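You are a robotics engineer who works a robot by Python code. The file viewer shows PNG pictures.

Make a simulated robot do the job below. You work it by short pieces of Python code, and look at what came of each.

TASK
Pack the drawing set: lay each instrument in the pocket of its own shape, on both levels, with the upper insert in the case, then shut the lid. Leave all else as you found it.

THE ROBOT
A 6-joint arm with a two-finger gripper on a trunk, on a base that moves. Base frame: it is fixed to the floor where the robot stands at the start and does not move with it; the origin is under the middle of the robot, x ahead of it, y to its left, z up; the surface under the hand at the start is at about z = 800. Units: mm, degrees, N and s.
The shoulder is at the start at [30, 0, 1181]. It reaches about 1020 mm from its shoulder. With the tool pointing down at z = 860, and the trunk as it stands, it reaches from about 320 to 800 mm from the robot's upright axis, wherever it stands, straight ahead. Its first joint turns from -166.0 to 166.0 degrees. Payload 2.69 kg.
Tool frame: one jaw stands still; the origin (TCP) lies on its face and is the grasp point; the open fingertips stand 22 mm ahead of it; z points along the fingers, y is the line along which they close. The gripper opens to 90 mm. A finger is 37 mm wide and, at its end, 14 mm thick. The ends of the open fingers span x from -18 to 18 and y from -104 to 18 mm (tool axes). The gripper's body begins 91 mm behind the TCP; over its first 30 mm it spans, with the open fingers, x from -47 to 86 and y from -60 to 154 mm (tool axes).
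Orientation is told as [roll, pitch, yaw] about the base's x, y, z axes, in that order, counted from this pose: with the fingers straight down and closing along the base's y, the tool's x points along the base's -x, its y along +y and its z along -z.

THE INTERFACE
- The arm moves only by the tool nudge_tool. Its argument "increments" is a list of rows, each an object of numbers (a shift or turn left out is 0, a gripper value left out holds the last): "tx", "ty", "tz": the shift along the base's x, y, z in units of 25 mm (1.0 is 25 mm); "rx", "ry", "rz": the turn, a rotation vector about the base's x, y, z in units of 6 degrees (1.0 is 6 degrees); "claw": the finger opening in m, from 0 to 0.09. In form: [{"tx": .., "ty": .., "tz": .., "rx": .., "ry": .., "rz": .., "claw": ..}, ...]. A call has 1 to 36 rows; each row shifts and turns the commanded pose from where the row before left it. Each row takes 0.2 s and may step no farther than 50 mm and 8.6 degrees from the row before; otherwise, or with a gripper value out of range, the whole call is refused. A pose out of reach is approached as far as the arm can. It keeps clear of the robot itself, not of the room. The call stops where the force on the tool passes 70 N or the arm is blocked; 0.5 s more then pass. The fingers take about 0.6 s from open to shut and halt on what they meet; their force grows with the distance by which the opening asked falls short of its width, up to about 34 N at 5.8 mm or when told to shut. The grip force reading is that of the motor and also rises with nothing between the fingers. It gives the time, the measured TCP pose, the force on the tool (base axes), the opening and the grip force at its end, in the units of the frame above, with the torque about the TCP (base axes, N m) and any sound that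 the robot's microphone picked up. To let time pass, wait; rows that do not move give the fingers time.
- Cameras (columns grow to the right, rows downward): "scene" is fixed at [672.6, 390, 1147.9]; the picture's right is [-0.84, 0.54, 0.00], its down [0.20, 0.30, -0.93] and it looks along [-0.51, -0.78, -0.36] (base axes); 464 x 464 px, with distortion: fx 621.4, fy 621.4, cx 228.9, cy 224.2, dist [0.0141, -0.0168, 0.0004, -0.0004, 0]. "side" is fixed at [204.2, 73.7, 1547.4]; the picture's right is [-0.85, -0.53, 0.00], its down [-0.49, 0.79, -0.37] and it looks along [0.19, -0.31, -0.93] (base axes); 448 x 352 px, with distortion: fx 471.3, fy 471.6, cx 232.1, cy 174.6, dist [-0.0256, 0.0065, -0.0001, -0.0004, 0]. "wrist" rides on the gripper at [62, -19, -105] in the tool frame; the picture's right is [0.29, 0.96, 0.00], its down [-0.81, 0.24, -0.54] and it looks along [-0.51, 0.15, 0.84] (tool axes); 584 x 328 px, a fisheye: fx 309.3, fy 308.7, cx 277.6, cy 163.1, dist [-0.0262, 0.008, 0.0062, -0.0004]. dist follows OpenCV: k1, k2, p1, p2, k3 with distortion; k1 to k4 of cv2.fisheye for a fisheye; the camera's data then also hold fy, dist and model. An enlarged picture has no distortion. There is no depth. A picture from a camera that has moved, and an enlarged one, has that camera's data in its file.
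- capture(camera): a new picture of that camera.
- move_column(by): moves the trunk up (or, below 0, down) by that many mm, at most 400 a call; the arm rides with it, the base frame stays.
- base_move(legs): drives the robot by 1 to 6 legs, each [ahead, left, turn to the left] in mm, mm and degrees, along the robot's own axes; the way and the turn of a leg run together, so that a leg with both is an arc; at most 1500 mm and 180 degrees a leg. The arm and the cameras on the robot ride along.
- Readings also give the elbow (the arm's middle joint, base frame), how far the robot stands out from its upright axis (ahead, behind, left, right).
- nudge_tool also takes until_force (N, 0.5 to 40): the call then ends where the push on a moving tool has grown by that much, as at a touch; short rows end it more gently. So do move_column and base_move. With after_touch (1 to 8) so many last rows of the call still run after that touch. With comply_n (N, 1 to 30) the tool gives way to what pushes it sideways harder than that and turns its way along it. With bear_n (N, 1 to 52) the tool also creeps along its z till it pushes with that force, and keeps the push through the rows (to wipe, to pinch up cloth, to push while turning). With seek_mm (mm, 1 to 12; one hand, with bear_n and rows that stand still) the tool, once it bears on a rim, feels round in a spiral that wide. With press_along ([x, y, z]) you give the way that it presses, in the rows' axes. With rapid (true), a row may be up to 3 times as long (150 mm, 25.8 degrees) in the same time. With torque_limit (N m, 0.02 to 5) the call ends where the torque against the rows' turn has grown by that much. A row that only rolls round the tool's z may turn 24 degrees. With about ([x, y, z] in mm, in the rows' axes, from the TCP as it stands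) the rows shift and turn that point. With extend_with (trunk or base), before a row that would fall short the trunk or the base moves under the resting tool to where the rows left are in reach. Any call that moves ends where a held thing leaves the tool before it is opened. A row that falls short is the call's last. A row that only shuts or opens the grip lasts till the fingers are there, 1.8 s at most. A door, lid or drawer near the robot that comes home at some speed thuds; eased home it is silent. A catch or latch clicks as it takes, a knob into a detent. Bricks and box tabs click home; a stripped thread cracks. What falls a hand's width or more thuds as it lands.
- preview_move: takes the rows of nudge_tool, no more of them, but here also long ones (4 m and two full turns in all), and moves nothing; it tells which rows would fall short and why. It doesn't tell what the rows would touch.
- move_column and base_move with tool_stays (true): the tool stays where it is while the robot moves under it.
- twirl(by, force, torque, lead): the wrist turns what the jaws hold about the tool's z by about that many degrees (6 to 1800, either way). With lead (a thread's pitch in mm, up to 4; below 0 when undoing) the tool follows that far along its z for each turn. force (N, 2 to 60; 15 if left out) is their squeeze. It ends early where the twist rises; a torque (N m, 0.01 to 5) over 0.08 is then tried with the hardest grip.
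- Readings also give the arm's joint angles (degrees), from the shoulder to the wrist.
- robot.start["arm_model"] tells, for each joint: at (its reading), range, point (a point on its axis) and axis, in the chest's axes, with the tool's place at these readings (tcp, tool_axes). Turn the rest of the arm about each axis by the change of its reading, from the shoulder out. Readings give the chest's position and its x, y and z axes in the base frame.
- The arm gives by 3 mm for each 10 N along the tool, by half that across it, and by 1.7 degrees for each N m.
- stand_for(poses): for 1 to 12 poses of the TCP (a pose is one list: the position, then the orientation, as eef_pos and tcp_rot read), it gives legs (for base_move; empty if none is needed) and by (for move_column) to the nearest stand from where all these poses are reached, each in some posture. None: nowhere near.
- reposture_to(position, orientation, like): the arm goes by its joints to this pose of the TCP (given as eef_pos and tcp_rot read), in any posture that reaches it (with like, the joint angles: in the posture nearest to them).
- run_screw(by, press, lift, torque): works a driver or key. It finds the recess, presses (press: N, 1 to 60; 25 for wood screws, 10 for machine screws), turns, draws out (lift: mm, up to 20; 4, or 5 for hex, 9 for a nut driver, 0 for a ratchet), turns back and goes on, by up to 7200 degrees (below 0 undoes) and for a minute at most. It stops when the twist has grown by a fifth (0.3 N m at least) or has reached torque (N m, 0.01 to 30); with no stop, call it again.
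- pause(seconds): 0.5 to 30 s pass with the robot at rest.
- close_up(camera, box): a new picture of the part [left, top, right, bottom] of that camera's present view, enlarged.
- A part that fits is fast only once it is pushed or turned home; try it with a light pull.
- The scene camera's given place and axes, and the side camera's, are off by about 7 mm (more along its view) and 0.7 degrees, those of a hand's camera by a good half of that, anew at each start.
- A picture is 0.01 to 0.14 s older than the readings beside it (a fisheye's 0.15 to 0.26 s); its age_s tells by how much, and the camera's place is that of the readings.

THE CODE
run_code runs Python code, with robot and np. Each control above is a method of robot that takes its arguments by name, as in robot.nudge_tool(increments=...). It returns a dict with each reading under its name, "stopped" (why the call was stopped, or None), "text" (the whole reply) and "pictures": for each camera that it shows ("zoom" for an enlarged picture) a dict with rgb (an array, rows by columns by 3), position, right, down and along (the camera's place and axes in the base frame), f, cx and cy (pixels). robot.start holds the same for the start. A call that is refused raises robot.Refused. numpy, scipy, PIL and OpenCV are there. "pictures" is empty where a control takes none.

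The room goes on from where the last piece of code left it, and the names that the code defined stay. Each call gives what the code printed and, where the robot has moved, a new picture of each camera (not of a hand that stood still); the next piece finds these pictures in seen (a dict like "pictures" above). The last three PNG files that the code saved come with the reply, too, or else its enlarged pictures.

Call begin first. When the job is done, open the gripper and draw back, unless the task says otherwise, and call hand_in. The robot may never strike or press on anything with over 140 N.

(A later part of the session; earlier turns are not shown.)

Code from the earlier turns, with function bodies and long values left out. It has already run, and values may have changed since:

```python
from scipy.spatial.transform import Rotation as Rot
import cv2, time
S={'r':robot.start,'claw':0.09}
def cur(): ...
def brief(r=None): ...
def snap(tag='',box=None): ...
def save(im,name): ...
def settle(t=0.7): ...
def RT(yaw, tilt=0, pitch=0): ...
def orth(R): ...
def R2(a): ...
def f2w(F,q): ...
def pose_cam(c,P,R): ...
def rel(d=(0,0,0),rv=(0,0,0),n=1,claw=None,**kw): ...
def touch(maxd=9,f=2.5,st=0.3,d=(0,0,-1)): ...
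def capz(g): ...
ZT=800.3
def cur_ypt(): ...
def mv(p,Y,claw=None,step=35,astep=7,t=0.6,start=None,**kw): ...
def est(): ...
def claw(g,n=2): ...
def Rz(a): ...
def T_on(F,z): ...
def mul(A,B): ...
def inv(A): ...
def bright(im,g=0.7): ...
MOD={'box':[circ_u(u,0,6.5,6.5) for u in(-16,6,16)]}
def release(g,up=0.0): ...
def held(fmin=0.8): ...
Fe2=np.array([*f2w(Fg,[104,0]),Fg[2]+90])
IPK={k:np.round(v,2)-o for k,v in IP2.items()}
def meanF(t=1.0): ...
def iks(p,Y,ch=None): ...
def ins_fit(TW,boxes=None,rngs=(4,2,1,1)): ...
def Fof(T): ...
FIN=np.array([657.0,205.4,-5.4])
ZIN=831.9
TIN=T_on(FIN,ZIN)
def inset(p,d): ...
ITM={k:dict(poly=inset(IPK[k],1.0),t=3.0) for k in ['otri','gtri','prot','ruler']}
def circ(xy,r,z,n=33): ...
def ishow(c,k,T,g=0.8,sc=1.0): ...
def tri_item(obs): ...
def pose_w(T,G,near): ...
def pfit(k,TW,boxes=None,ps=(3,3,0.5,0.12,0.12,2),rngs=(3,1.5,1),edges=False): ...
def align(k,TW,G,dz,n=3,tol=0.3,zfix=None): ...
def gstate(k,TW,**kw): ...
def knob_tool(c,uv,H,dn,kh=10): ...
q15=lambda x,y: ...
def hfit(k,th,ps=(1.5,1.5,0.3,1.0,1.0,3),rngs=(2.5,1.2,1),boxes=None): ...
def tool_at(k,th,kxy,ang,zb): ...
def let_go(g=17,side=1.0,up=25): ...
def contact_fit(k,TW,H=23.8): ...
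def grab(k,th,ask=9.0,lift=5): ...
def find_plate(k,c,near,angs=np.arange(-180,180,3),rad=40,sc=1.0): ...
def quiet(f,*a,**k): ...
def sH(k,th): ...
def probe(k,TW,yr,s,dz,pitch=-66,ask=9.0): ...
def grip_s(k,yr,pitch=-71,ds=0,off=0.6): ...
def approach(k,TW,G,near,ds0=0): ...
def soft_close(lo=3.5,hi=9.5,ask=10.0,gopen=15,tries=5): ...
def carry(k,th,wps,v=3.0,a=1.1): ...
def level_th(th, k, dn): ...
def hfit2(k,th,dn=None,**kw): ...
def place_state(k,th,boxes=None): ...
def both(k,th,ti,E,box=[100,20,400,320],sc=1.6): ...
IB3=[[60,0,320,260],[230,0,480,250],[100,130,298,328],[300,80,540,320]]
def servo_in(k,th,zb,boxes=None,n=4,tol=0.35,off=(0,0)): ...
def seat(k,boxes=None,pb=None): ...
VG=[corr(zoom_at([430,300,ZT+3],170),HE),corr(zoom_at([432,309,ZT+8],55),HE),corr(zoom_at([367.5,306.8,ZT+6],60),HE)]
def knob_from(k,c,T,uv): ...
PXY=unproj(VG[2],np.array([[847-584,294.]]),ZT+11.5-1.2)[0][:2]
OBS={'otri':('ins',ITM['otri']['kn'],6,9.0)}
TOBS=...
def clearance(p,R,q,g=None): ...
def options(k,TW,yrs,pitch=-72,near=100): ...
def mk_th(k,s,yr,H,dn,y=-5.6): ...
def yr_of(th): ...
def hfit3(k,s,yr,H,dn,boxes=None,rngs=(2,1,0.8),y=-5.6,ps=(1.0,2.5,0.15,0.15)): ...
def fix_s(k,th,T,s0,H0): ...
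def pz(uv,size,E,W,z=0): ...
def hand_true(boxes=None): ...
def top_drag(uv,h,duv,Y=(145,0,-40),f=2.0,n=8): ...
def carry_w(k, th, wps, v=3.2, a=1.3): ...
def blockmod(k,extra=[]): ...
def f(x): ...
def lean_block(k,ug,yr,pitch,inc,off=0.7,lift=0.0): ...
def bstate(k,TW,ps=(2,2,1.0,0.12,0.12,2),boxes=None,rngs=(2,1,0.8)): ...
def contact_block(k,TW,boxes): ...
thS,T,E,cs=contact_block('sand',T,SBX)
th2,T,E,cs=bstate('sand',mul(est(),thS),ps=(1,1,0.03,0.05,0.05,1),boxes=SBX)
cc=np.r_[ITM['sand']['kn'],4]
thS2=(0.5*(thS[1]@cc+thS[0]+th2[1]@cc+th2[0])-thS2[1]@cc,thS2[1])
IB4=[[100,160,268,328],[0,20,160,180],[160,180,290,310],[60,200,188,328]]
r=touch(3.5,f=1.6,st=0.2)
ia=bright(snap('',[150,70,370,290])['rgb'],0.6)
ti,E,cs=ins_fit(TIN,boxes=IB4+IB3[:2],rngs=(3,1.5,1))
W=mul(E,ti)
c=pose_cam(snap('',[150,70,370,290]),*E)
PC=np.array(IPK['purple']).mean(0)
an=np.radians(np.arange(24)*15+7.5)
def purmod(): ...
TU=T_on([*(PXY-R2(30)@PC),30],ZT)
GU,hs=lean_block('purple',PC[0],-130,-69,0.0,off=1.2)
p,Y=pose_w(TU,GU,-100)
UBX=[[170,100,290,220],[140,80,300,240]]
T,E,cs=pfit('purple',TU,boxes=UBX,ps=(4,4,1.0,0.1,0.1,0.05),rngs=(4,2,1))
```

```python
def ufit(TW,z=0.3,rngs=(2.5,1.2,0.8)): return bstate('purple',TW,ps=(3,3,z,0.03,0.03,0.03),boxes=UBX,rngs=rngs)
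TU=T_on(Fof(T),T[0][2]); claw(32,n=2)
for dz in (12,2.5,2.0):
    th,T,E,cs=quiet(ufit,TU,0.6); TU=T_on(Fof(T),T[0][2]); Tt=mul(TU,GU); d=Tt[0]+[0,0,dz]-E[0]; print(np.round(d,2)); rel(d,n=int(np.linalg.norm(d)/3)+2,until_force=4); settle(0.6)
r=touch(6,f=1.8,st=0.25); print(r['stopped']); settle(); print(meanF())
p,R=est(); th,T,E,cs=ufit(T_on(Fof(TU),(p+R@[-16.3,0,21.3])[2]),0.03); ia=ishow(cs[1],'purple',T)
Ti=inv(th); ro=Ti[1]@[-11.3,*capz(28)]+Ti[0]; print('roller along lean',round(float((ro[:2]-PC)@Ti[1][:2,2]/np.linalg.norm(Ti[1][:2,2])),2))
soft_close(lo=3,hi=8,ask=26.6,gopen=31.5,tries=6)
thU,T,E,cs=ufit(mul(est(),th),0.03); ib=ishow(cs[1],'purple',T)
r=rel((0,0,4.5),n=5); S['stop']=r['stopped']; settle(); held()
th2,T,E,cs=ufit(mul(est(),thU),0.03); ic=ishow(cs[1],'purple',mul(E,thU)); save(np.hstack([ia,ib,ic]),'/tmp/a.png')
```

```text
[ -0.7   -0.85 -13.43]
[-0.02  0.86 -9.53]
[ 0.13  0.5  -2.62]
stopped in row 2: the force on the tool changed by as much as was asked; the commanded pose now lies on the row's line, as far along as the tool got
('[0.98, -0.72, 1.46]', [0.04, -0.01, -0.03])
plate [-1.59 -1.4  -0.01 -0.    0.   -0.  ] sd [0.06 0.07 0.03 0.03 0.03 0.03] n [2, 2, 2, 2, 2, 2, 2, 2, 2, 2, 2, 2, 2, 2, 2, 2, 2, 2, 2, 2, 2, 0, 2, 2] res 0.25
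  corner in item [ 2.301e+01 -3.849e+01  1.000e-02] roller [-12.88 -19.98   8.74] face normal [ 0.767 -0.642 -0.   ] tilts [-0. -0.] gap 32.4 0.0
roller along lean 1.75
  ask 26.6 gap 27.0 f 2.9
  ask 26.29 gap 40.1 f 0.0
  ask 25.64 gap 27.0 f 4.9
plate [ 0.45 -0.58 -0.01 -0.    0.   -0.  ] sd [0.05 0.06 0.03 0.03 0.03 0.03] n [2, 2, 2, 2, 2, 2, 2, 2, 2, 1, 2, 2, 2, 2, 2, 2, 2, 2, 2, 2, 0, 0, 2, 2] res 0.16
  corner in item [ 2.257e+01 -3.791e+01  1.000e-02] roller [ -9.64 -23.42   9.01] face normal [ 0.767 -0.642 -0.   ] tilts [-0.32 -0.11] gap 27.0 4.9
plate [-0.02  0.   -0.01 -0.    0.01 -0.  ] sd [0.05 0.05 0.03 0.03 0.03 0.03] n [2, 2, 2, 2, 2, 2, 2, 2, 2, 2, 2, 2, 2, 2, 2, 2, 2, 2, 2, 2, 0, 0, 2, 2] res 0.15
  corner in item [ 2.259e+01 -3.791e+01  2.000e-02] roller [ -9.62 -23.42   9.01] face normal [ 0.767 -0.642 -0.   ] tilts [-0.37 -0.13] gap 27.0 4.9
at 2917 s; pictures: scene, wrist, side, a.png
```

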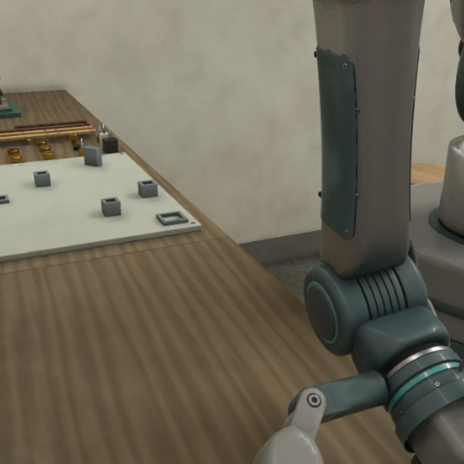

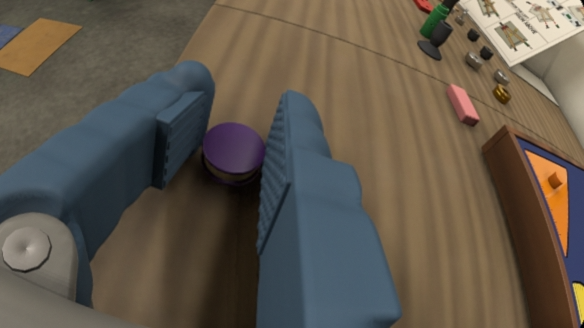

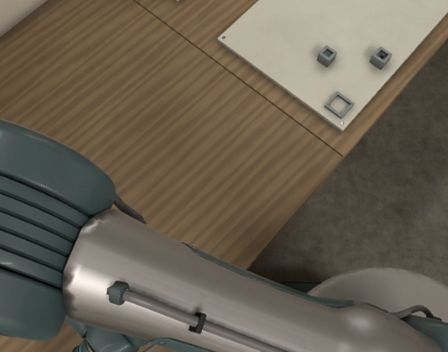

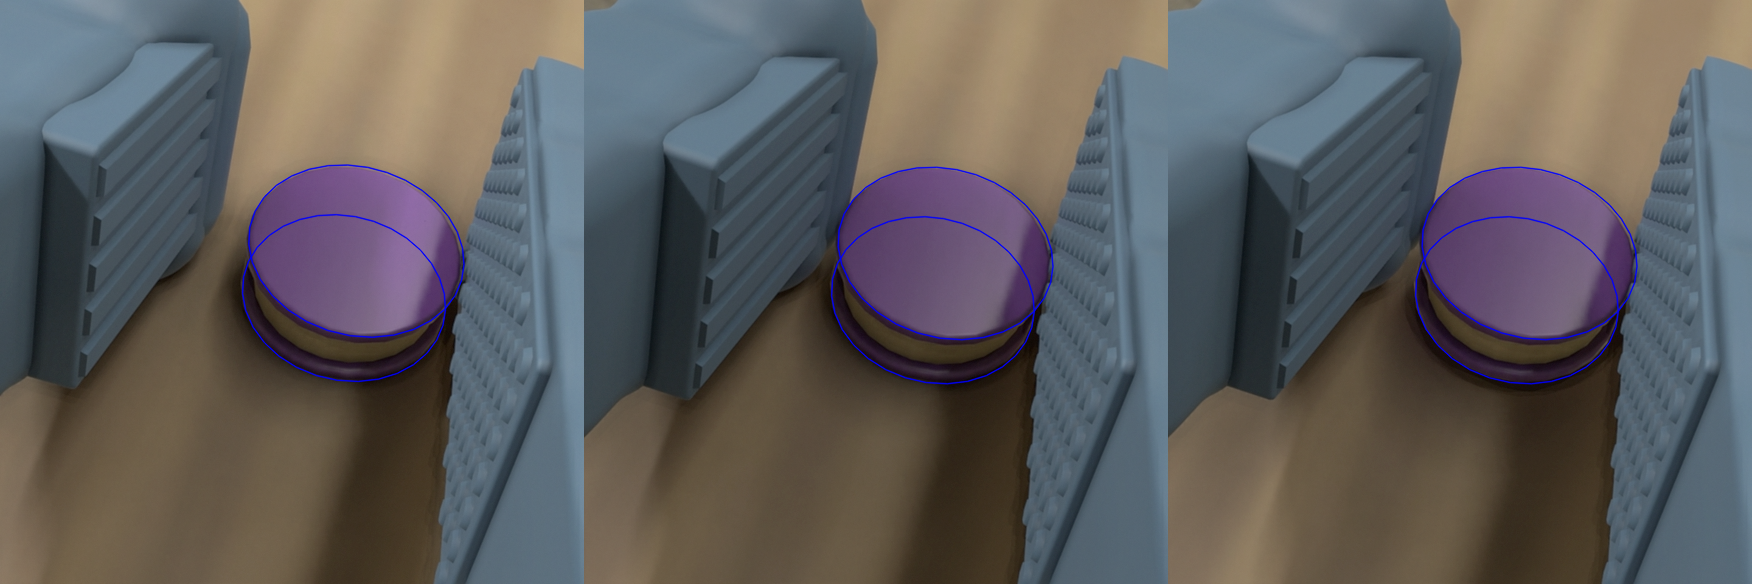

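```python
a0=Fof(T)[2]; da=FIN[2]-a0; print(a0,da); kw=f2w(FIN,PC)
carry_w('purple',thU,[((420,250),-10,ZT+5),((510,150),da+10,ZT+7)])
th2,T,E,cs=ufit(mul(est(),thU),0.03)
carry_w('purple',thU,[((525,145),-5,ZIN+7),((560,145),-10,ZIN+13),(kw+[-4,-1],-10,ZIN+13),(kw,-10,ZIN+4)])
th2,T,E,cs=ufit(mul(est(),thU),0.03)
ti,E,T=servo_in('purple',th2,1.3,IB3,tol=0.35,n=4)
r=touch(3.5,f=1.6,st=0.2); S['stop']=r['stopped']; print(r['stopped']); settle(); print(meanF()); held()
ti,E,T=place_state('purple',th2,IB3); save(both('purple',th2,ti,E,box=[160,80,310,230]),'/tmp/a.png')
```

```text
30.016995762369056 -35.416995762369055
Traceback (most recent call last):
  File "code286", line 2, in <module>
    carry_w('purple',thU,[((420,250),-10,ZT+5),((510,150),da+10,ZT+7)])
    ~~~~~~~^^^^^^^^^^^^^^^^^^^^^^^^^^^^^^^^^^^^^^^^^^^^^^^^^^^^^^^^^^^^
  File "code271", line 10, in carry_w
    mvs(P_,Y_,vmax=v,amax=a); held(); brief()
    ~~~^^^^^^^^^^^^^^^^^^^^^
  File "code233", line 10, in path_check
    if v.min()<min(lim[k],v[0]-0.5): raise RuntimeError(f'NOT MOVED: too near {k}: {np.round(v).tolist()}')
                                     ^^^^^^^^^^^^^^^^^^^^^^^^^^^^^^^^^^^^^^^^^^^^^^^^^^^^^^^^^^^^^^^^^^^^^^
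RuntimeError: NOT MOVED: too near case: [41.0, 40.0, 39.0, 38.0, 38.0, 37.0, 37.0, 36.0, 35.0, 35.0, 34.0, 33.0, 33.0, 32.0, 31.0, 30.0, 30.0, 29.0, 28.0, 28.0, 27.0, 26.0, 25.0, 25.0, 24.0, 23.0, 23.0, 22.0, 21.0, 21.0, 20.0, 19.0, 19.0, 18.0, 17.0, 16.0, 16.0, 15.0, 14.0, 14.0, 13.0, 12.0, 12.0, 11.0, 10.0, 10.0, 9.0, 8.0, 8.0, 7.0, 6.0, 6.0, 5.0, 4.0, 4.0, 3.0, 2.0, 2.0, 1.0, 0.0, 0.0, 0.0, 0.0, 0.0, 0.0, 0.0, 0.0, 1.0, 3.0, 4.0, 5.0, 5.0, 5.0, 6.0, 8.0, 9.0, 10.0, 12.0, 13.0, 14.0, 15.0, 16.0, 16.0, 17.0, 18.0, 19.0, 21.0, 22.0, 23.0, 24.0, 25.0, 26.0, 27.0, 27.0, 28.0, 29.0, 30.0, 32.0, 33.0, 34.0, 34.0, 35.0, 36.0, 37.0, 38.0, 38.0, 39.0, 40.0, 41.0, 42.0, 42.0, 43.0, 43.0, 44.0, 44.0, 45.0, 46.0, 46.0, 47.0, 47.0, 48.0, 48.0, 49.0, 50.0, 50.0, 51.0, 52.0, 52.0, 53.0, 53.0, 53.0, 54.0, 55.0, 55.0, 55.0, 56.0, 56.0, 56.0, 56.0, 56.0, 56.0]
at 2917 s; pictures: none, as the robot has not moved
```

```python
carry_w('purple',thU,[((385,230),-5,ZT+5),((410,150),-15,ZT+5),((510,135),da+5,ZT+7)])
th2,T,E,cs=ufit(mul(est(),thU),0.03)
carry_w('purple',thU,[((525,140),-2,ZIN+7),((560,145),-5,ZIN+13),(kw+[-4,-1],-5,ZIN+13),(kw,-5,ZIN+4)])
th2,T,E,cs=ufit(mul(est(),thU),0.03)
ti,E,T=servo_in('purple',th2,1.3,IB3,tol=0.35,n=4)
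r=touch(3.5,f=1.6,st=0.2); S['stop']=r['stopped']; print(r['stopped']); settle(); print(meanF()); held()
ti,E,T=place_state('purple',th2,IB3); save(both('purple',th2,ti,E,box=[160,80,310,230]),'/tmp/a.png')
```

```text
t 2935.9 pos [518.5, 121.7, 830.3] rot [0.2, 69.2, -129.6] F [0.1, -0.3, -1.5] T [-0.03, 0.01, -0.02] gap 27.0 gf 5.0 stop None
plate [-0.12  0.03 -0.   -0.    0.   -0.  ] sd [0.07 0.06 0.03 0.03 0.03 0.03] n [2, 2, 2, 2, 2, 2, 2, 2, 2, 2, 2, 0, 0, 0, 0, 2, 2, 2, 2, 2, 1, 0, 1, 2] res 0.29
  corner in item [ 2.269e+01 -3.794e+01  2.000e-02] roller [ -9.51 -23.45   9.01] face normal [ 0.767 -0.642 -0.   ] tilts [ 0.01 -0.09] gap 27.0 5.0
t 2948.8 pos [665.6, 156.7, 860.2] rot [1.0, 69.4, -134.3] F [0.0, 0.9, -1.0] T [0.01, 0.01, 0.0] gap 27.0 gf 5.1 stop None
plate [ 0.14  0.16 -0.01 -0.    0.   -0.  ] sd [0.06 0.06 0.03 0.03 0.03 0.03] n [2, 2, 2, 2, 2, 2, 2, 2, 2, 2, 2, 2, 2, 2, 2, 2, 2, 2, 2, 2, 0, 0, 2, 2] res 0.25
  corner in item [ 2.243e+01 -3.807e+01  2.000e-02] roller [ -9.77 -23.58   9.01] face normal [ 0.767 -0.642 -0.   ] tilts [ 0.32 -0.07] gap 27.0 5.1
  err [0.45 2.9  4.23] rv [0.06 0.37 0.18]
  err [-0.06 -0.5  -0.25] rv [0.09 0.36 0.21]
  err [-0.   -0.09 -0.62] rv [ 0.11  0.29 -0.28]
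stopped in row 9: the force on the tool changed by as much as was asked; the commanded pose now lies on the row's line, as far along as the tool got
('[0.35, -0.06, 1.55]', [0.0, -0.04, -0.02])
loc2 [ 1.96 -0.54 -0.79 -0.01  0.01 -0.29] sd [0.05 0.05 0.07 0.03 0.03 0.03] n 258 res 0.11
  ERR uv [ 0.78 -0.02] ang 0.3 bottom -0.46 tilts [ 0.37 -0.06] worst corner 0.86
at 2957 s; pictures: scene, wrist, side, a.png
```

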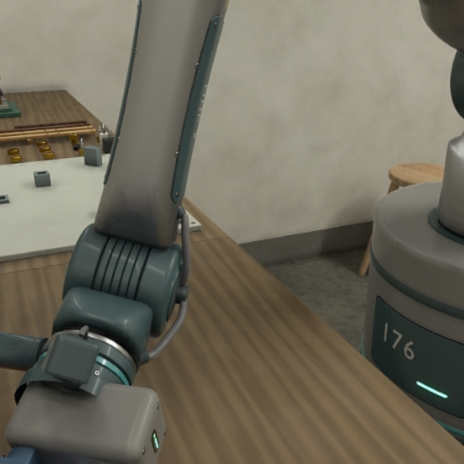

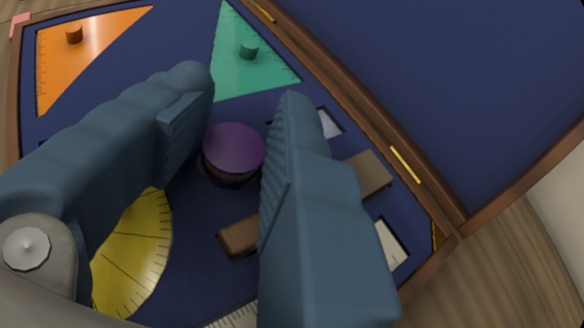

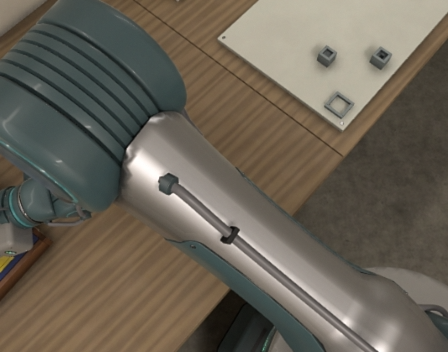

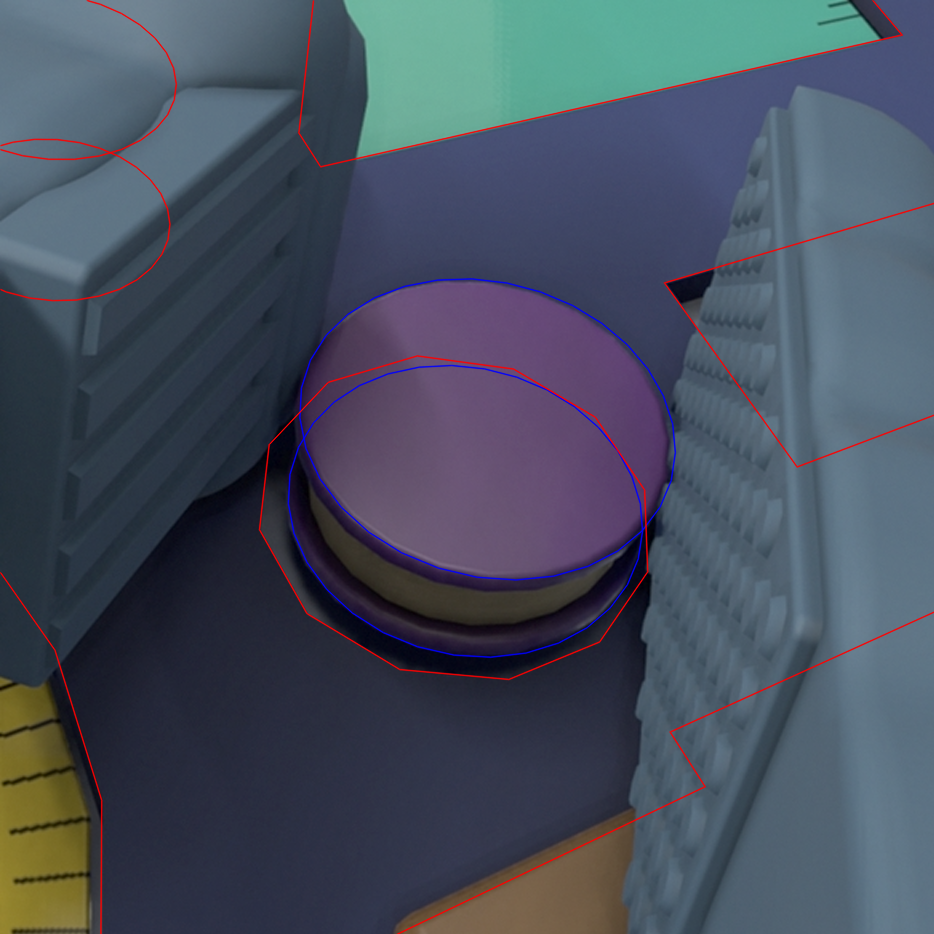

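```python
S['gheld']=None; S['stop']=None; claw(30.5,n=3); settle(); brief(); ia=bright(snap('',[160,80,310,230])['rgb'],0.6)
rel(cur()[1]@[0,0.7,0]+[0,0,3],n=3); rel((0,0,27),n=5); settle()
ti,E,cs=ins_fit(TIN,boxes=IB3,rngs=(3,1.5,1)); W=mul(E,ti)
c=pose_cam(snap('',[150,110,300,260]),*E); save(np.hstack([ia,bright(c['rgb'],0.6),ishow(c,'purple',mul(W,T_on([0,0,0],-4)),g=0.6)]),'/tmp/a.png')
OBS['purple']=('ins',PC,14,7.5)
```

```text
t 2958.2 pos [665.3, 153.5, 854.8] rot [0.9, 69.5, -134.0] F [0.6, 0.2, 2.4] T [0.02, -0.05, 0.04] gap 29.9 gf 0.1 stop None
loc2 [ 1.71 -0.61 -1.34  0.07 -0.1  -0.16] sd [0.05 0.07 0.14 0.04 0.05 0.04] n 200 res 0.19
at 2961 s; pictures: scene, wrist, side, a.png
```

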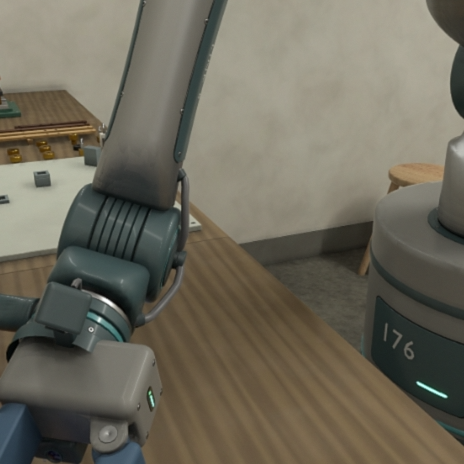

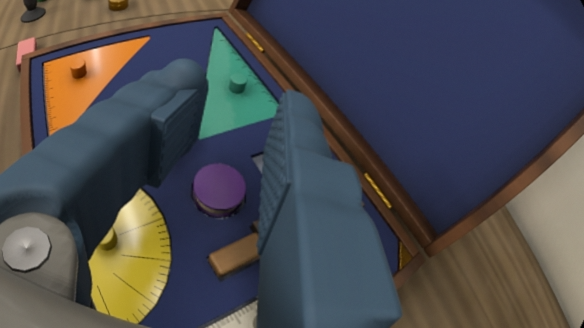

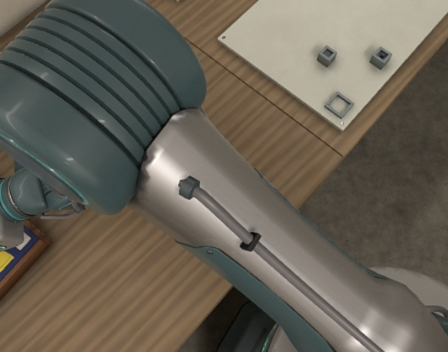

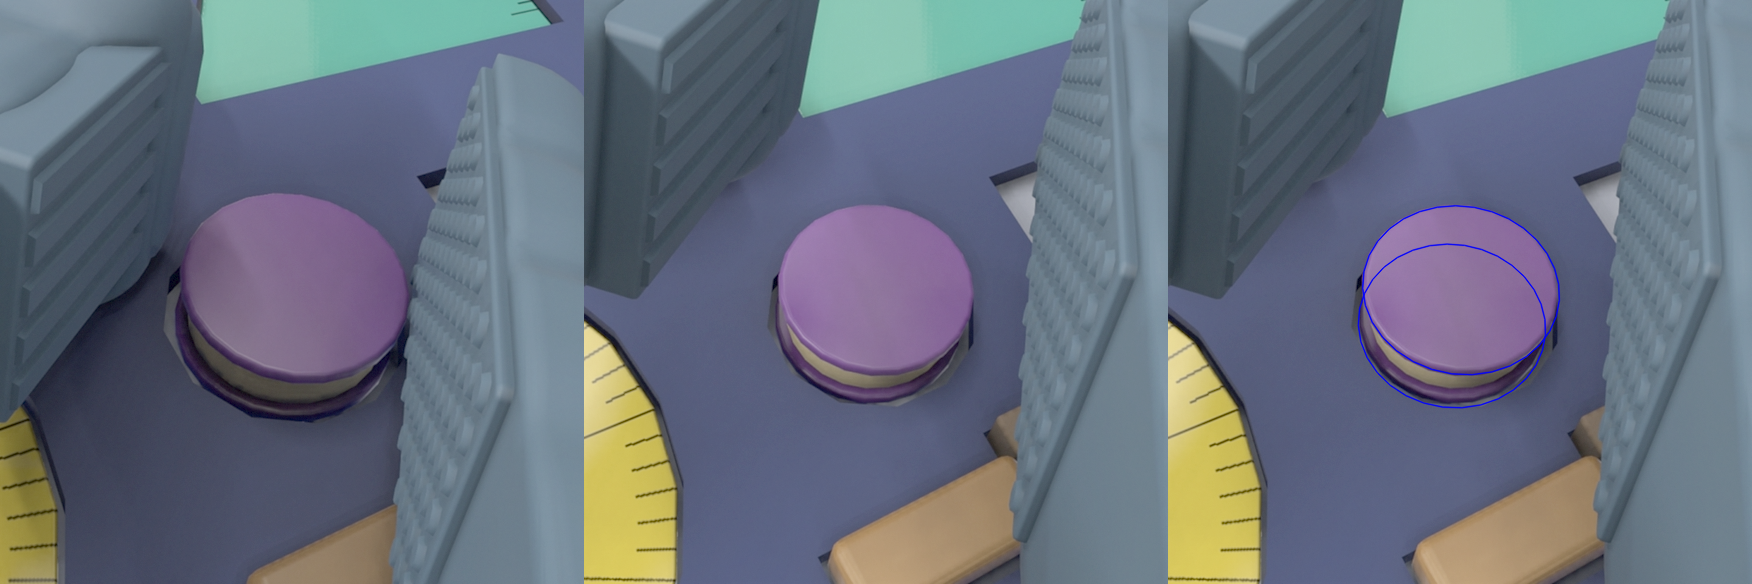

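```python
ITM['eraser'].update(t=10.0,kr=9.9,poly=inset(IPK['eraser'],1.3)); blockmod('eraser'); TOBS.pop('eraser')
EC=ITM['eraser']['kn']; TE=T_on([*(Fe2[:2]-R2(Fe2[2])@EC),Fe2[2]],ZT)
def vert_block(k,al,off=1.0):
    it=ITM[k]; R=RT(0,al,0); tipw=np.array([it['kn'][0],it['kn'][1]+it['kr']+off+it['t']*np.tan(np.radians(al)),0]); return (tipw-R@[0,0,21.4],R)
GE=vert_block('eraser',11.5); p,Y=pose_w(TE,GE,83); print(p,Y,iks(p,Y))
mv([580,160,920],[-134,0,-60],claw=0.025); mv([500,200,950],[-50,0,-30]); mv([500,330,930],[60,0,-10]); mv([p[0],p[1],890],Y); mv(p+[0,0,22],Y)
EBX=[[170,70,310,210],[140,50,340,250]]
T,E,cs=pfit('eraser',TE,boxes=EBX,ps=(4,4,1.0,0.1,0.1,3),rngs=(4,2,1),edges=True); print(f2w(Fof(T),EC),Fof(T)[2],T[0][2]); save(np.hstack([bright(cs[0]['rgb']),ishow(cs[0],'eraser',T)]),'/tmp/a.png')
```

```text
[560.29192995 395.4796953  821.27038868] [83.4122396 11.5       -0.       ] [[-34, 58, 67, 8, 64, -54]]
plate [ 2.16 -3.25 -0.98 -0.01  0.01  1.  ] sd [0.12 0.07 0.25 0.1  0.1  0.12] n [14, 17, 28, 60] res 0.02
   edge offsets [-0.03, -0.97, 0.01, -0.0]
[572.37847011 396.25483527] 84.41664905917742 799.322887231523
at 2975 s; pictures: scene, wrist, side, a.png
```

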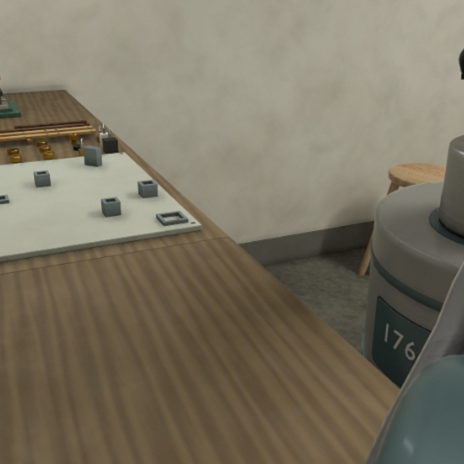

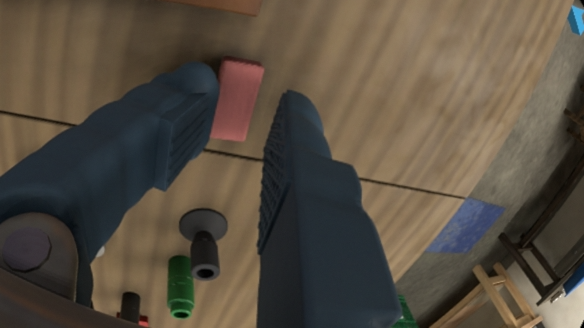

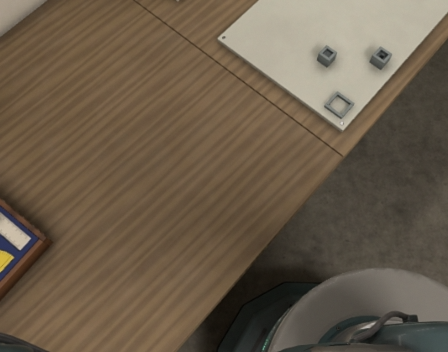

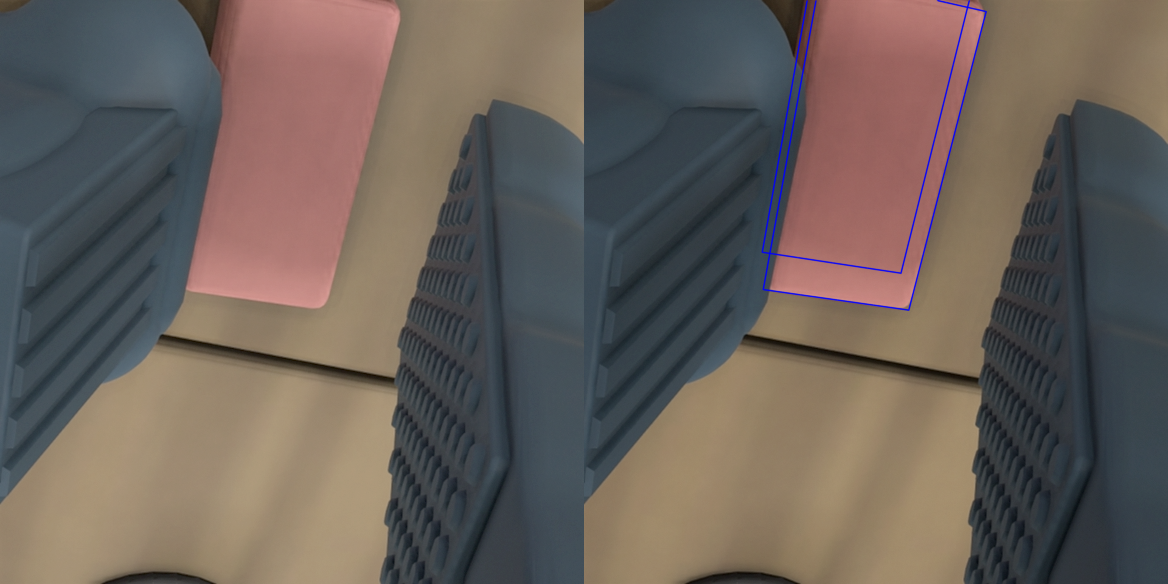

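```python
EBX=[[170,50,320,200],[140,40,350,250]]
def efit(TW,z=0.5,rngs=(2.5,1.2,0.8),boxes=None,t=0.08): return bstate('eraser',TW,ps=(3,3,z,t,t,2),boxes=boxes or EBX,rngs=rngs)
TE=T
for dz in (14,13,4):
    th,T,E,cs=quiet(efit,TE); TE=T_on(Fof(T),T[0][2]); Tt=mul(TE,GE); d=Tt[0]+[0,0,dz]-E[0]; rv=Rot.from_matrix(Tt[1]@E[1].T).as_rotvec(degrees=True); print(np.round(d,2),np.round(rv,2)); r=rel(d,rv*(abs(rv)>0.4),n=int(np.linalg.norm(d)/2.5)+2,until_force=3); settle(0.6); assert not r['stopped']
r=touch(7,f=1.8,st=0.25); print(r['stopped']); settle(); print(meanF())
def etip(th):
    Ti=inv(th); cy,cz=capz(S['r']['finger_gap']); print('  tip in item',np.round(Ti[1]@[0,0,21.4]+Ti[0]-[*EC,0],2),'roller',np.round(Ti[1]@[0,cy,cz]+Ti[0]-[*EC,0],2))
th,T,E,cs=quiet(efit,TE); etip(th); ia=ishow(cs[0],'eraser',T)
claw(21.8,n=2); r=touch(3,f=2.2,st=0.25); settle(); print(meanF())
claw(18.6,n=3); settle(0.5); brief(); S['gheld']=S['r']['finger_gap']; S['stop']=None
thE,T,E,cs=quiet(efit,T); etip(thE); ib=ishow(cs[0],'eraser',T)
r=rel((0,0,5),n=5); S['stop']=r['stopped']; settle(); brief(); held()
th2,T,E,cs=quiet(efit,mul(est(),thE)); etip(th2); ic=ishow(cs[0],'eraser',mul(E,thE)); save(np.hstack([ia,ib,ic]),'/tmp/a.png')
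```

```text
[  3.11   0.74 -10.26] [ 0.04 -0.12  1.11]
[ 0.72  0.58 -0.06] [ 0.2  -0.25  0.56]
[ 0.41  0.47 -9.41] [ 0.24 -0.3  -0.29]
stopped in row 8: the force on the tool changed by as much as was asked; the commanded pose now lies on the row's line, as far along as the tool got
('[0.0, -0.01, 0.05]', [0.06, -0.02, 0.01])
  tip in item [-0.48 11.45  4.12] roller [  0.53 -22.52   9.88]
('[0.15, 0.21, -0.11]', [-0.03, 0.0, -0.01])
t 2992.3 pos [565.0, 397.1, 822.0] rot [11.7, 0.1, 85.0] F [-0.2, -0.1, 0.3] T [0.05, 0.01, -0.03] gap 19.5 gf 4.3 stop None
  tip in item [-0.59 10.26  1.86] roller [ -0.87 -18.5    9.95]
t 2994.3 pos [564.5, 396.3, 825.6] rot [11.7, 0.2, 85.0] F [0.5, -0.4, -0.5] T [0.02, 0.0, -0.04] gap 19.5 gf 4.5 stop None
  tip in item [-0.52 10.27  1.77] roller [ -0.84 -18.49   9.86]
at 2994 s; pictures: scene, wrist, side, a.png
```

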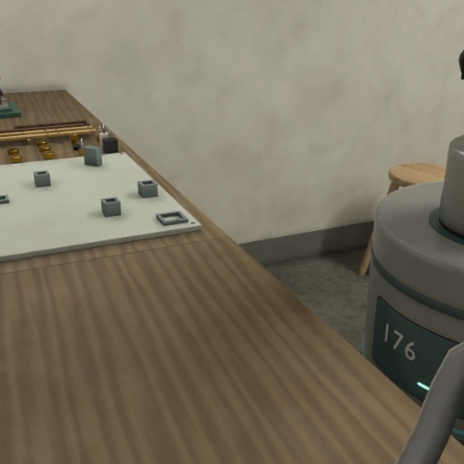

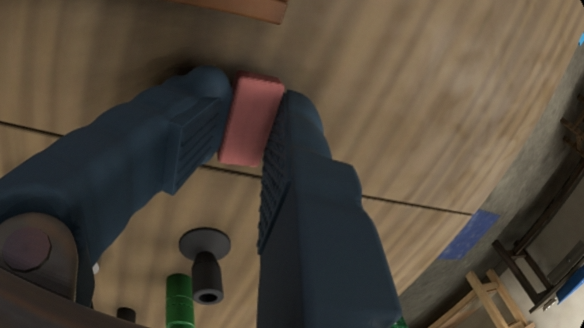

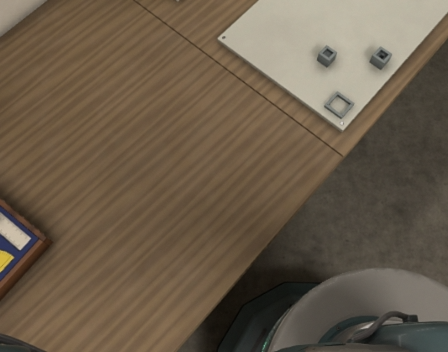

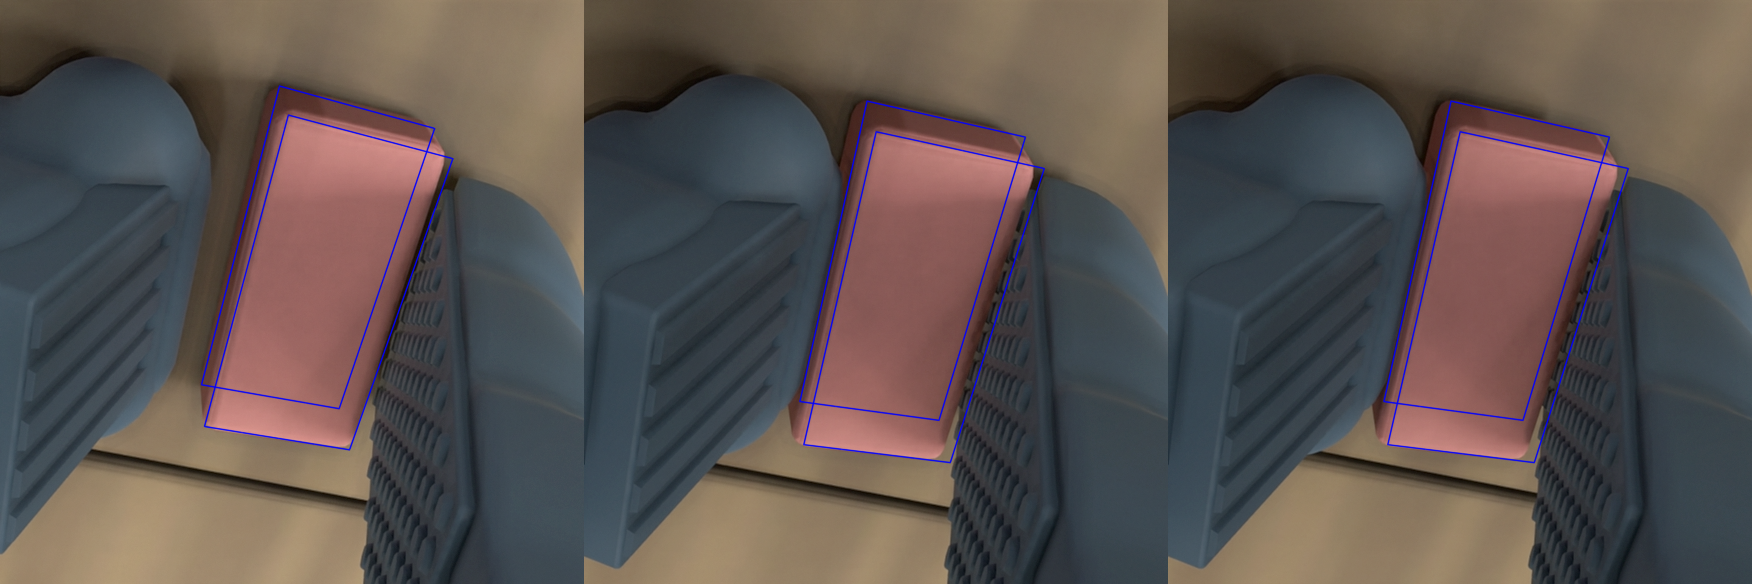

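```python
a0=Fof(T)[2]; da=133-a0
carry_w('eraser',thE,[((490,395),0,ZT+4.5),((475,340),10,ZT+4.5),((470,115),da,ZT+4.5)])
th2,T,E,cs=quiet(efit,mul(est(),thE)); etip(th2); ia=ishow(cs[0],'eraser',mul(E,thE))
r=touch(8,f=2.2,st=0.3); print(r['stopped']); settle(); print(meanF())
S['gheld']=None; S['stop']=None; release(23,0.5); rel(cur()[1]@[0,1,0]+[0,0,3],n=3); rel((0,0,25),n=5); settle()
th,T,E,cs=quiet(efit,T_on(Fof(T),ZT-1),rngs=(4,2,1)); TE=T_on(Fof(T),ZT); print(f2w(Fof(T),EC),Fof(T)[2],T[0][2]); save(np.hstack([ia,ishow(cs[1],'eraser',T)]),'/tmp/a.png')
TE=mul(TE,(np.r_[2*EC,0],Rz(180))); print(Fof(TE))
for pt,inc in [(-67,4.0),(-68,3.5)]:
    G,hs=lean_block('eraser',EC[0],180,pt,inc); print(pt,inc,'roller centre',round(hs,2))
    for T_,near in ((TE,140),(TIN,174)):
        p,Y=pose_w(T_,G,near); so=iks(p,Y); print('   ',np.round(p),np.round(Y),so[:1],{k:round(float(v)) for k,v in clearance(p,RT(*Y),so[0],22).items()} if so else None)
```

```text
t 3019.6 pos [469.2, 110.4, 830.8] rot [11.8, 0.1, 132.0] F [-0.3, 0.5, -0.2] T [-0.03, -0.01, -0.04] gap 19.5 gf 4.0 stop None
  tip in item [-1.48 10.89  3.09] roller [ -1.79 -17.88  11.18]
None
('[-0.09, -0.13, 0.25]', [-0.01, 0.01, -0.02])
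t 3027.9 pos [469.4, 109.2, 823.1] rot [11.8, 0.1, 132.0] F [-1.0, -0.4, 0.9] T [0.0, 0.05, -0.03] gap 22.4 gf 0.0 stop None
[473.93645219 115.20721091] 132.10090780362071 797.8866258880621
[461.71928638 179.44087311 -47.8990922 ]
-67 4.0 roller centre 8.03
    [465. 111. 824.] [141.  10. -67.] [[-43, 49, 126, -85, 67, -9]] {'lid': 234, 'case': 105, 'knob': 173, 'table': 13, 'cam': 343, 'items': 99}
    [706. 157. 855.] [184.  10. -67.] [[-22, 49, 112, -145, 51, -16]] {'lid': 25, 'case': 12, 'knob': 24, 'table': 45, 'cam': 245, 'items': 6}
-68 3.5 roller centre 8.09
    [465. 111. 823.] [141.   9. -68.] [[-43, 50, 126, -86, 68, -8]] {'lid': 235, 'case': 106, 'knob': 174, 'table': 12, 'cam': 342, 'items': 99}
    [706. 157. 855.] [183.   9. -68.] [[-22, 49, 112, -146, 52, -15]] {'lid': 26, 'case': 11, 'knob': 24, 'table': 43, 'cam': 248, 'items': 4}
at 3032 s; pictures: scene, wrist, side, a.png
```

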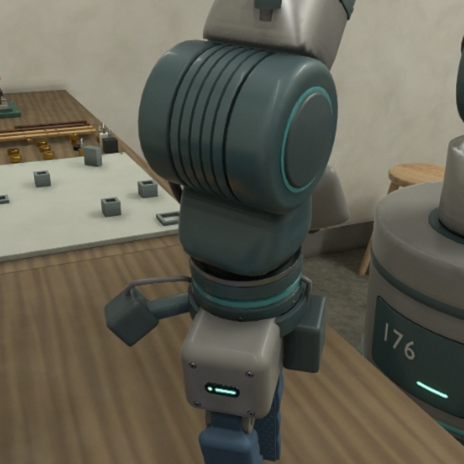

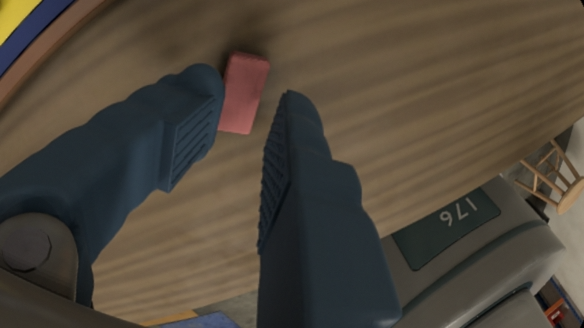

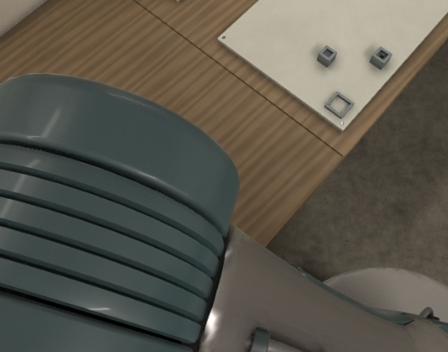

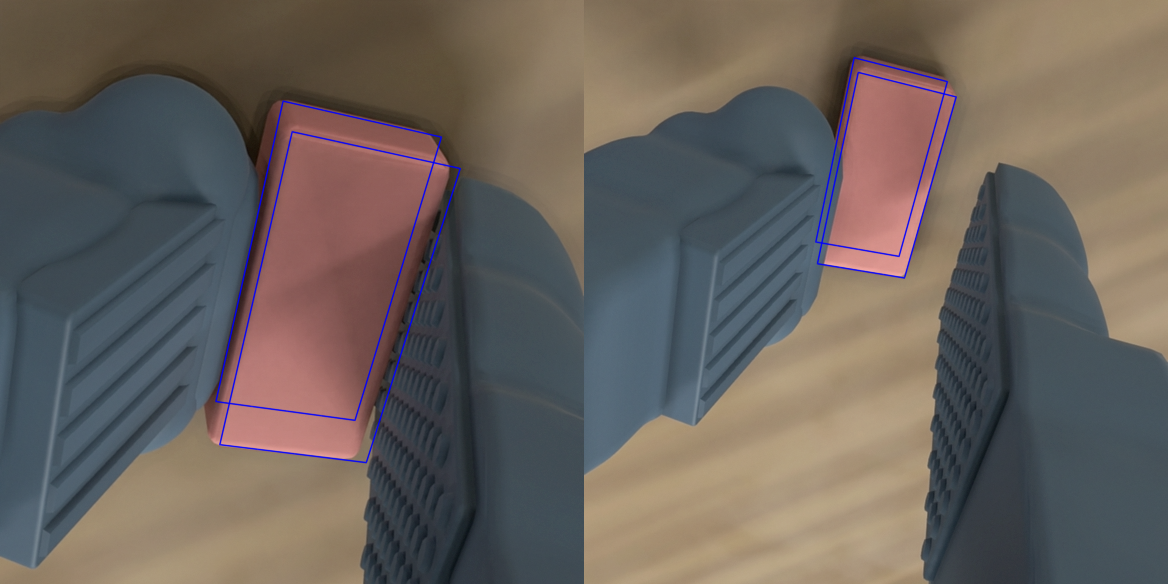

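```python
GE2,hs=lean_block('eraser',EC[0],180,-68,3.5,off=1.0); p,Y=pose_w(TE,GE2,140)
mv([470,112,880],cur_ypt(),claw=0.0255,t=0); mv([p[0],p[1],875],Y,astep=5); mv(p+[0,0,20],Y)
EBX=[[170,90,310,230],[150,70,330,250]]
for dz in (13,12.5,3):
    th,T,E,cs=quiet(efit,TE,rngs=(3,1.5,0.8)); TE=T_on(Fof(T),T[0][2]); Tt=mul(TE,GE2); d=Tt[0]+[0,0,dz]-E[0]; rv=Rot.from_matrix(Tt[1]@E[1].T).as_rotvec(degrees=True); print(np.round(d,2),np.round(rv,2),round(T[0][2],1)); r=rel(d,rv*(abs(rv)>0.4),n=int(np.linalg.norm(d)/2.5)+2,until_force=3); settle(0.6); assert not r['stopped']
def sure_touch(maxd=7,f=2.0,fmin=0.9):
    for i in range(4):
        r=touch(maxd,f=f,st=0.25); settle(0.5); m=eval(meanF()[0]); print('  touch',bool(r['stopped']),m)
        if m[2]>fmin: return True
        maxd=3
    return False
sure_touch()
p,R=est(); th,T,E,cs=efit(T_on(Fof(TE),(p+R@[-16.3,0,21.3])[2]),0.03,t=0.03); save(np.hstack([bright(cs[0]['rgb']),ishow(cs[0],'eraser',T)]),'/tmp/a.png')
```

```text
[ 0.65 -0.24 -6.34] [-0.22 -0.01  0.08] 801.9
[-1.25  0.55  0.13] [-0.23  0.01 -0.  ] 801.5
[-0.01 -1.03 -9.52] [-0.17 -0.01 -0.37] 802.0
  touch True [-0.18, -0.27, 1.1]
plate [ 0.25 -0.02 -0.01  0.    0.    0.18] sd [0.05 0.03 0.03 0.03 0.03 0.15] n [28, 60, 28, 59] res 0.21
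  corner in item [ 6.585e+01 -4.578e+01  1.000e-02] roller [ 56.01 -13.24   7.47] face normal [ 0.005 -0.998  0.058] tilts [-0.  0.] gap 25.1 0.1
at 3051 s; pictures: scene, wrist, side, a.png
```

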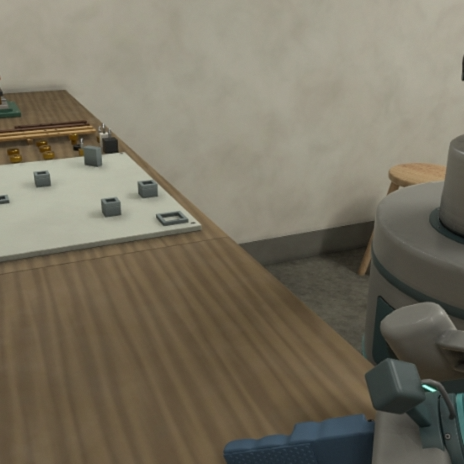

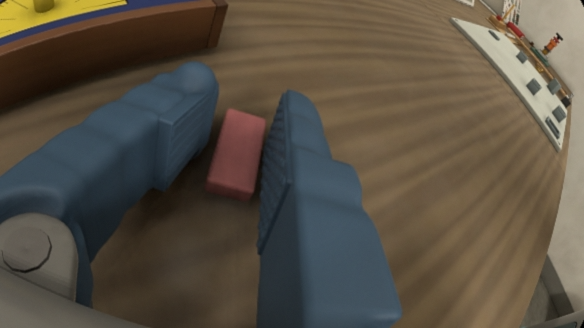

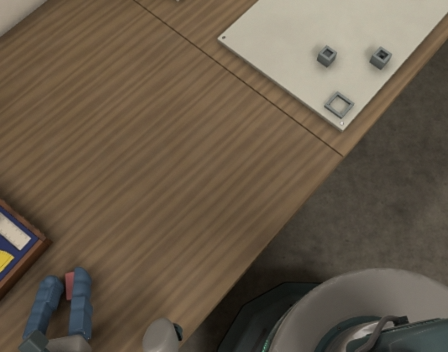

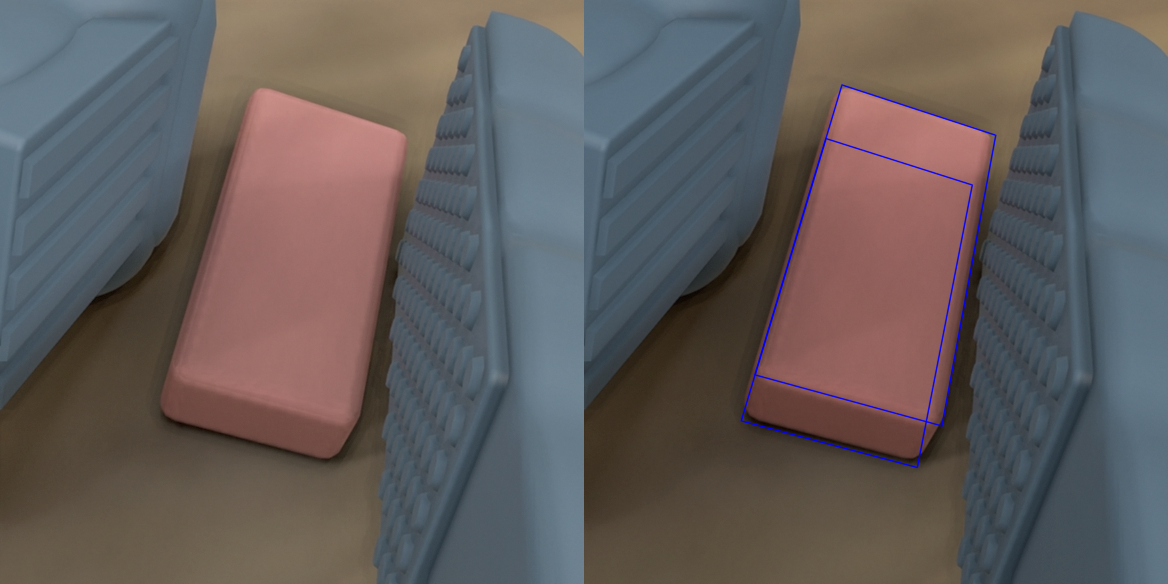

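```python
soft_close(lo=3,hi=7.5,ask=18.8,gopen=24,tries=6)
thE,T,E,cs=efit(mul(est(),th),0.03,t=0.03); ia=ishow(cs[0],'eraser',T)
r=rel((0,0,4.5),n=5); S['stop']=r['stopped']; settle(); held()
th2,T,E,cs=efit(mul(est(),thE),0.03,t=0.03); a0=Fof(T)[2]; da=FIN[2]-a0; kw=f2w(FIN,EC); print(a0,da)
carry_w('eraser',thE,[((505,135),8,ZIN+6),((545,145),17,ZIN+14),((620,150),30,ZIN+14),(kw+[-12,-6],da-2,ZIN+14),(kw,da,ZIN+9),(kw,da,ZIN+4)])
th2,T,E,cs=efit(mul(est(),thE),0.03,t=0.03); ib=ishow(cs[0],'eraser',mul(E,thE))
IB5=[[0,0,220,220],[280,60,480,260],[150,130,310,290],[60,180,208,328]]
ti,E,T=place_state('eraser',thE,IB5); save(np.hstack([ia,ib]),'/tmp/a.png'); save(both('eraser',thE,ti,E,box=[100,20,400,320]),'/tmp/b.png')
```

```text
ask 18.8 gap 19.9 f 1.8
  ask 18.39 gap 19.2 f 7.2
plate [ 0.57 -0.41 -0.   -0.    0.01  0.23] sd [0.04 0.03 0.03 0.03 0.03 0.16] n [26, 60, 28, 2] res 0.11
  corner in item [ 6.523e+01 -4.541e+01  1.000e-02] roller [ 54.32 -18.69   8.3 ] face normal [ 0.001 -0.998  0.058] tilts [-0.07 -0.38] gap 19.2 7.2
plate [-0.02 -0.04  0.    0.   -0.    0.09] sd [0.05 0.04 0.03 0.03 0.03 0.18] n [26, 58, 28, 1] res 0.14
  corner in item [ 6.523e+01 -4.538e+01  1.000e-02] roller [ 54.37 -18.65   8.3 ] face normal [-0.    -0.998  0.058] tilts [ 0.02 -0.35] gap 19.2 7.3
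-47.875850302166114 42.475850302166116
t 3076.7 pos [705.4, 156.8, 859.1] rot [9.2, 67.5, -177.1] F [-0.2, 1.0, -0.3] T [0.03, -0.03, -0.02] gap 19.2 gf 6.7 stop None
plate [-0.01 -0.07 -0.    0.    0.01 -0.05] sd [0.04 0.03 0.03 0.03 0.03 0.17] n [26, 52, 28, 3] res 0.1
  corner in item [ 6.525e+01 -4.533e+01  2.000e-02] roller [ 54.32 -18.63   8.31] face normal [ 0.002 -0.998  0.058] tilts [-0.05 -0.13] gap 19.2 6.7
loc2 [ 2.15 -0.58  0.35  0.15  0.11 -0.34] sd [0.06 0.08 0.12 0.09 0.07 0.05] n 110 res 0.15
  ERR uv [1.06 1.92] ang -0.69 bottom 5.5 tilts [-0.18 -0.25] worst corner 2.17
at 3077 s; pictures: scene, wrist, side, a.png, b.png
```

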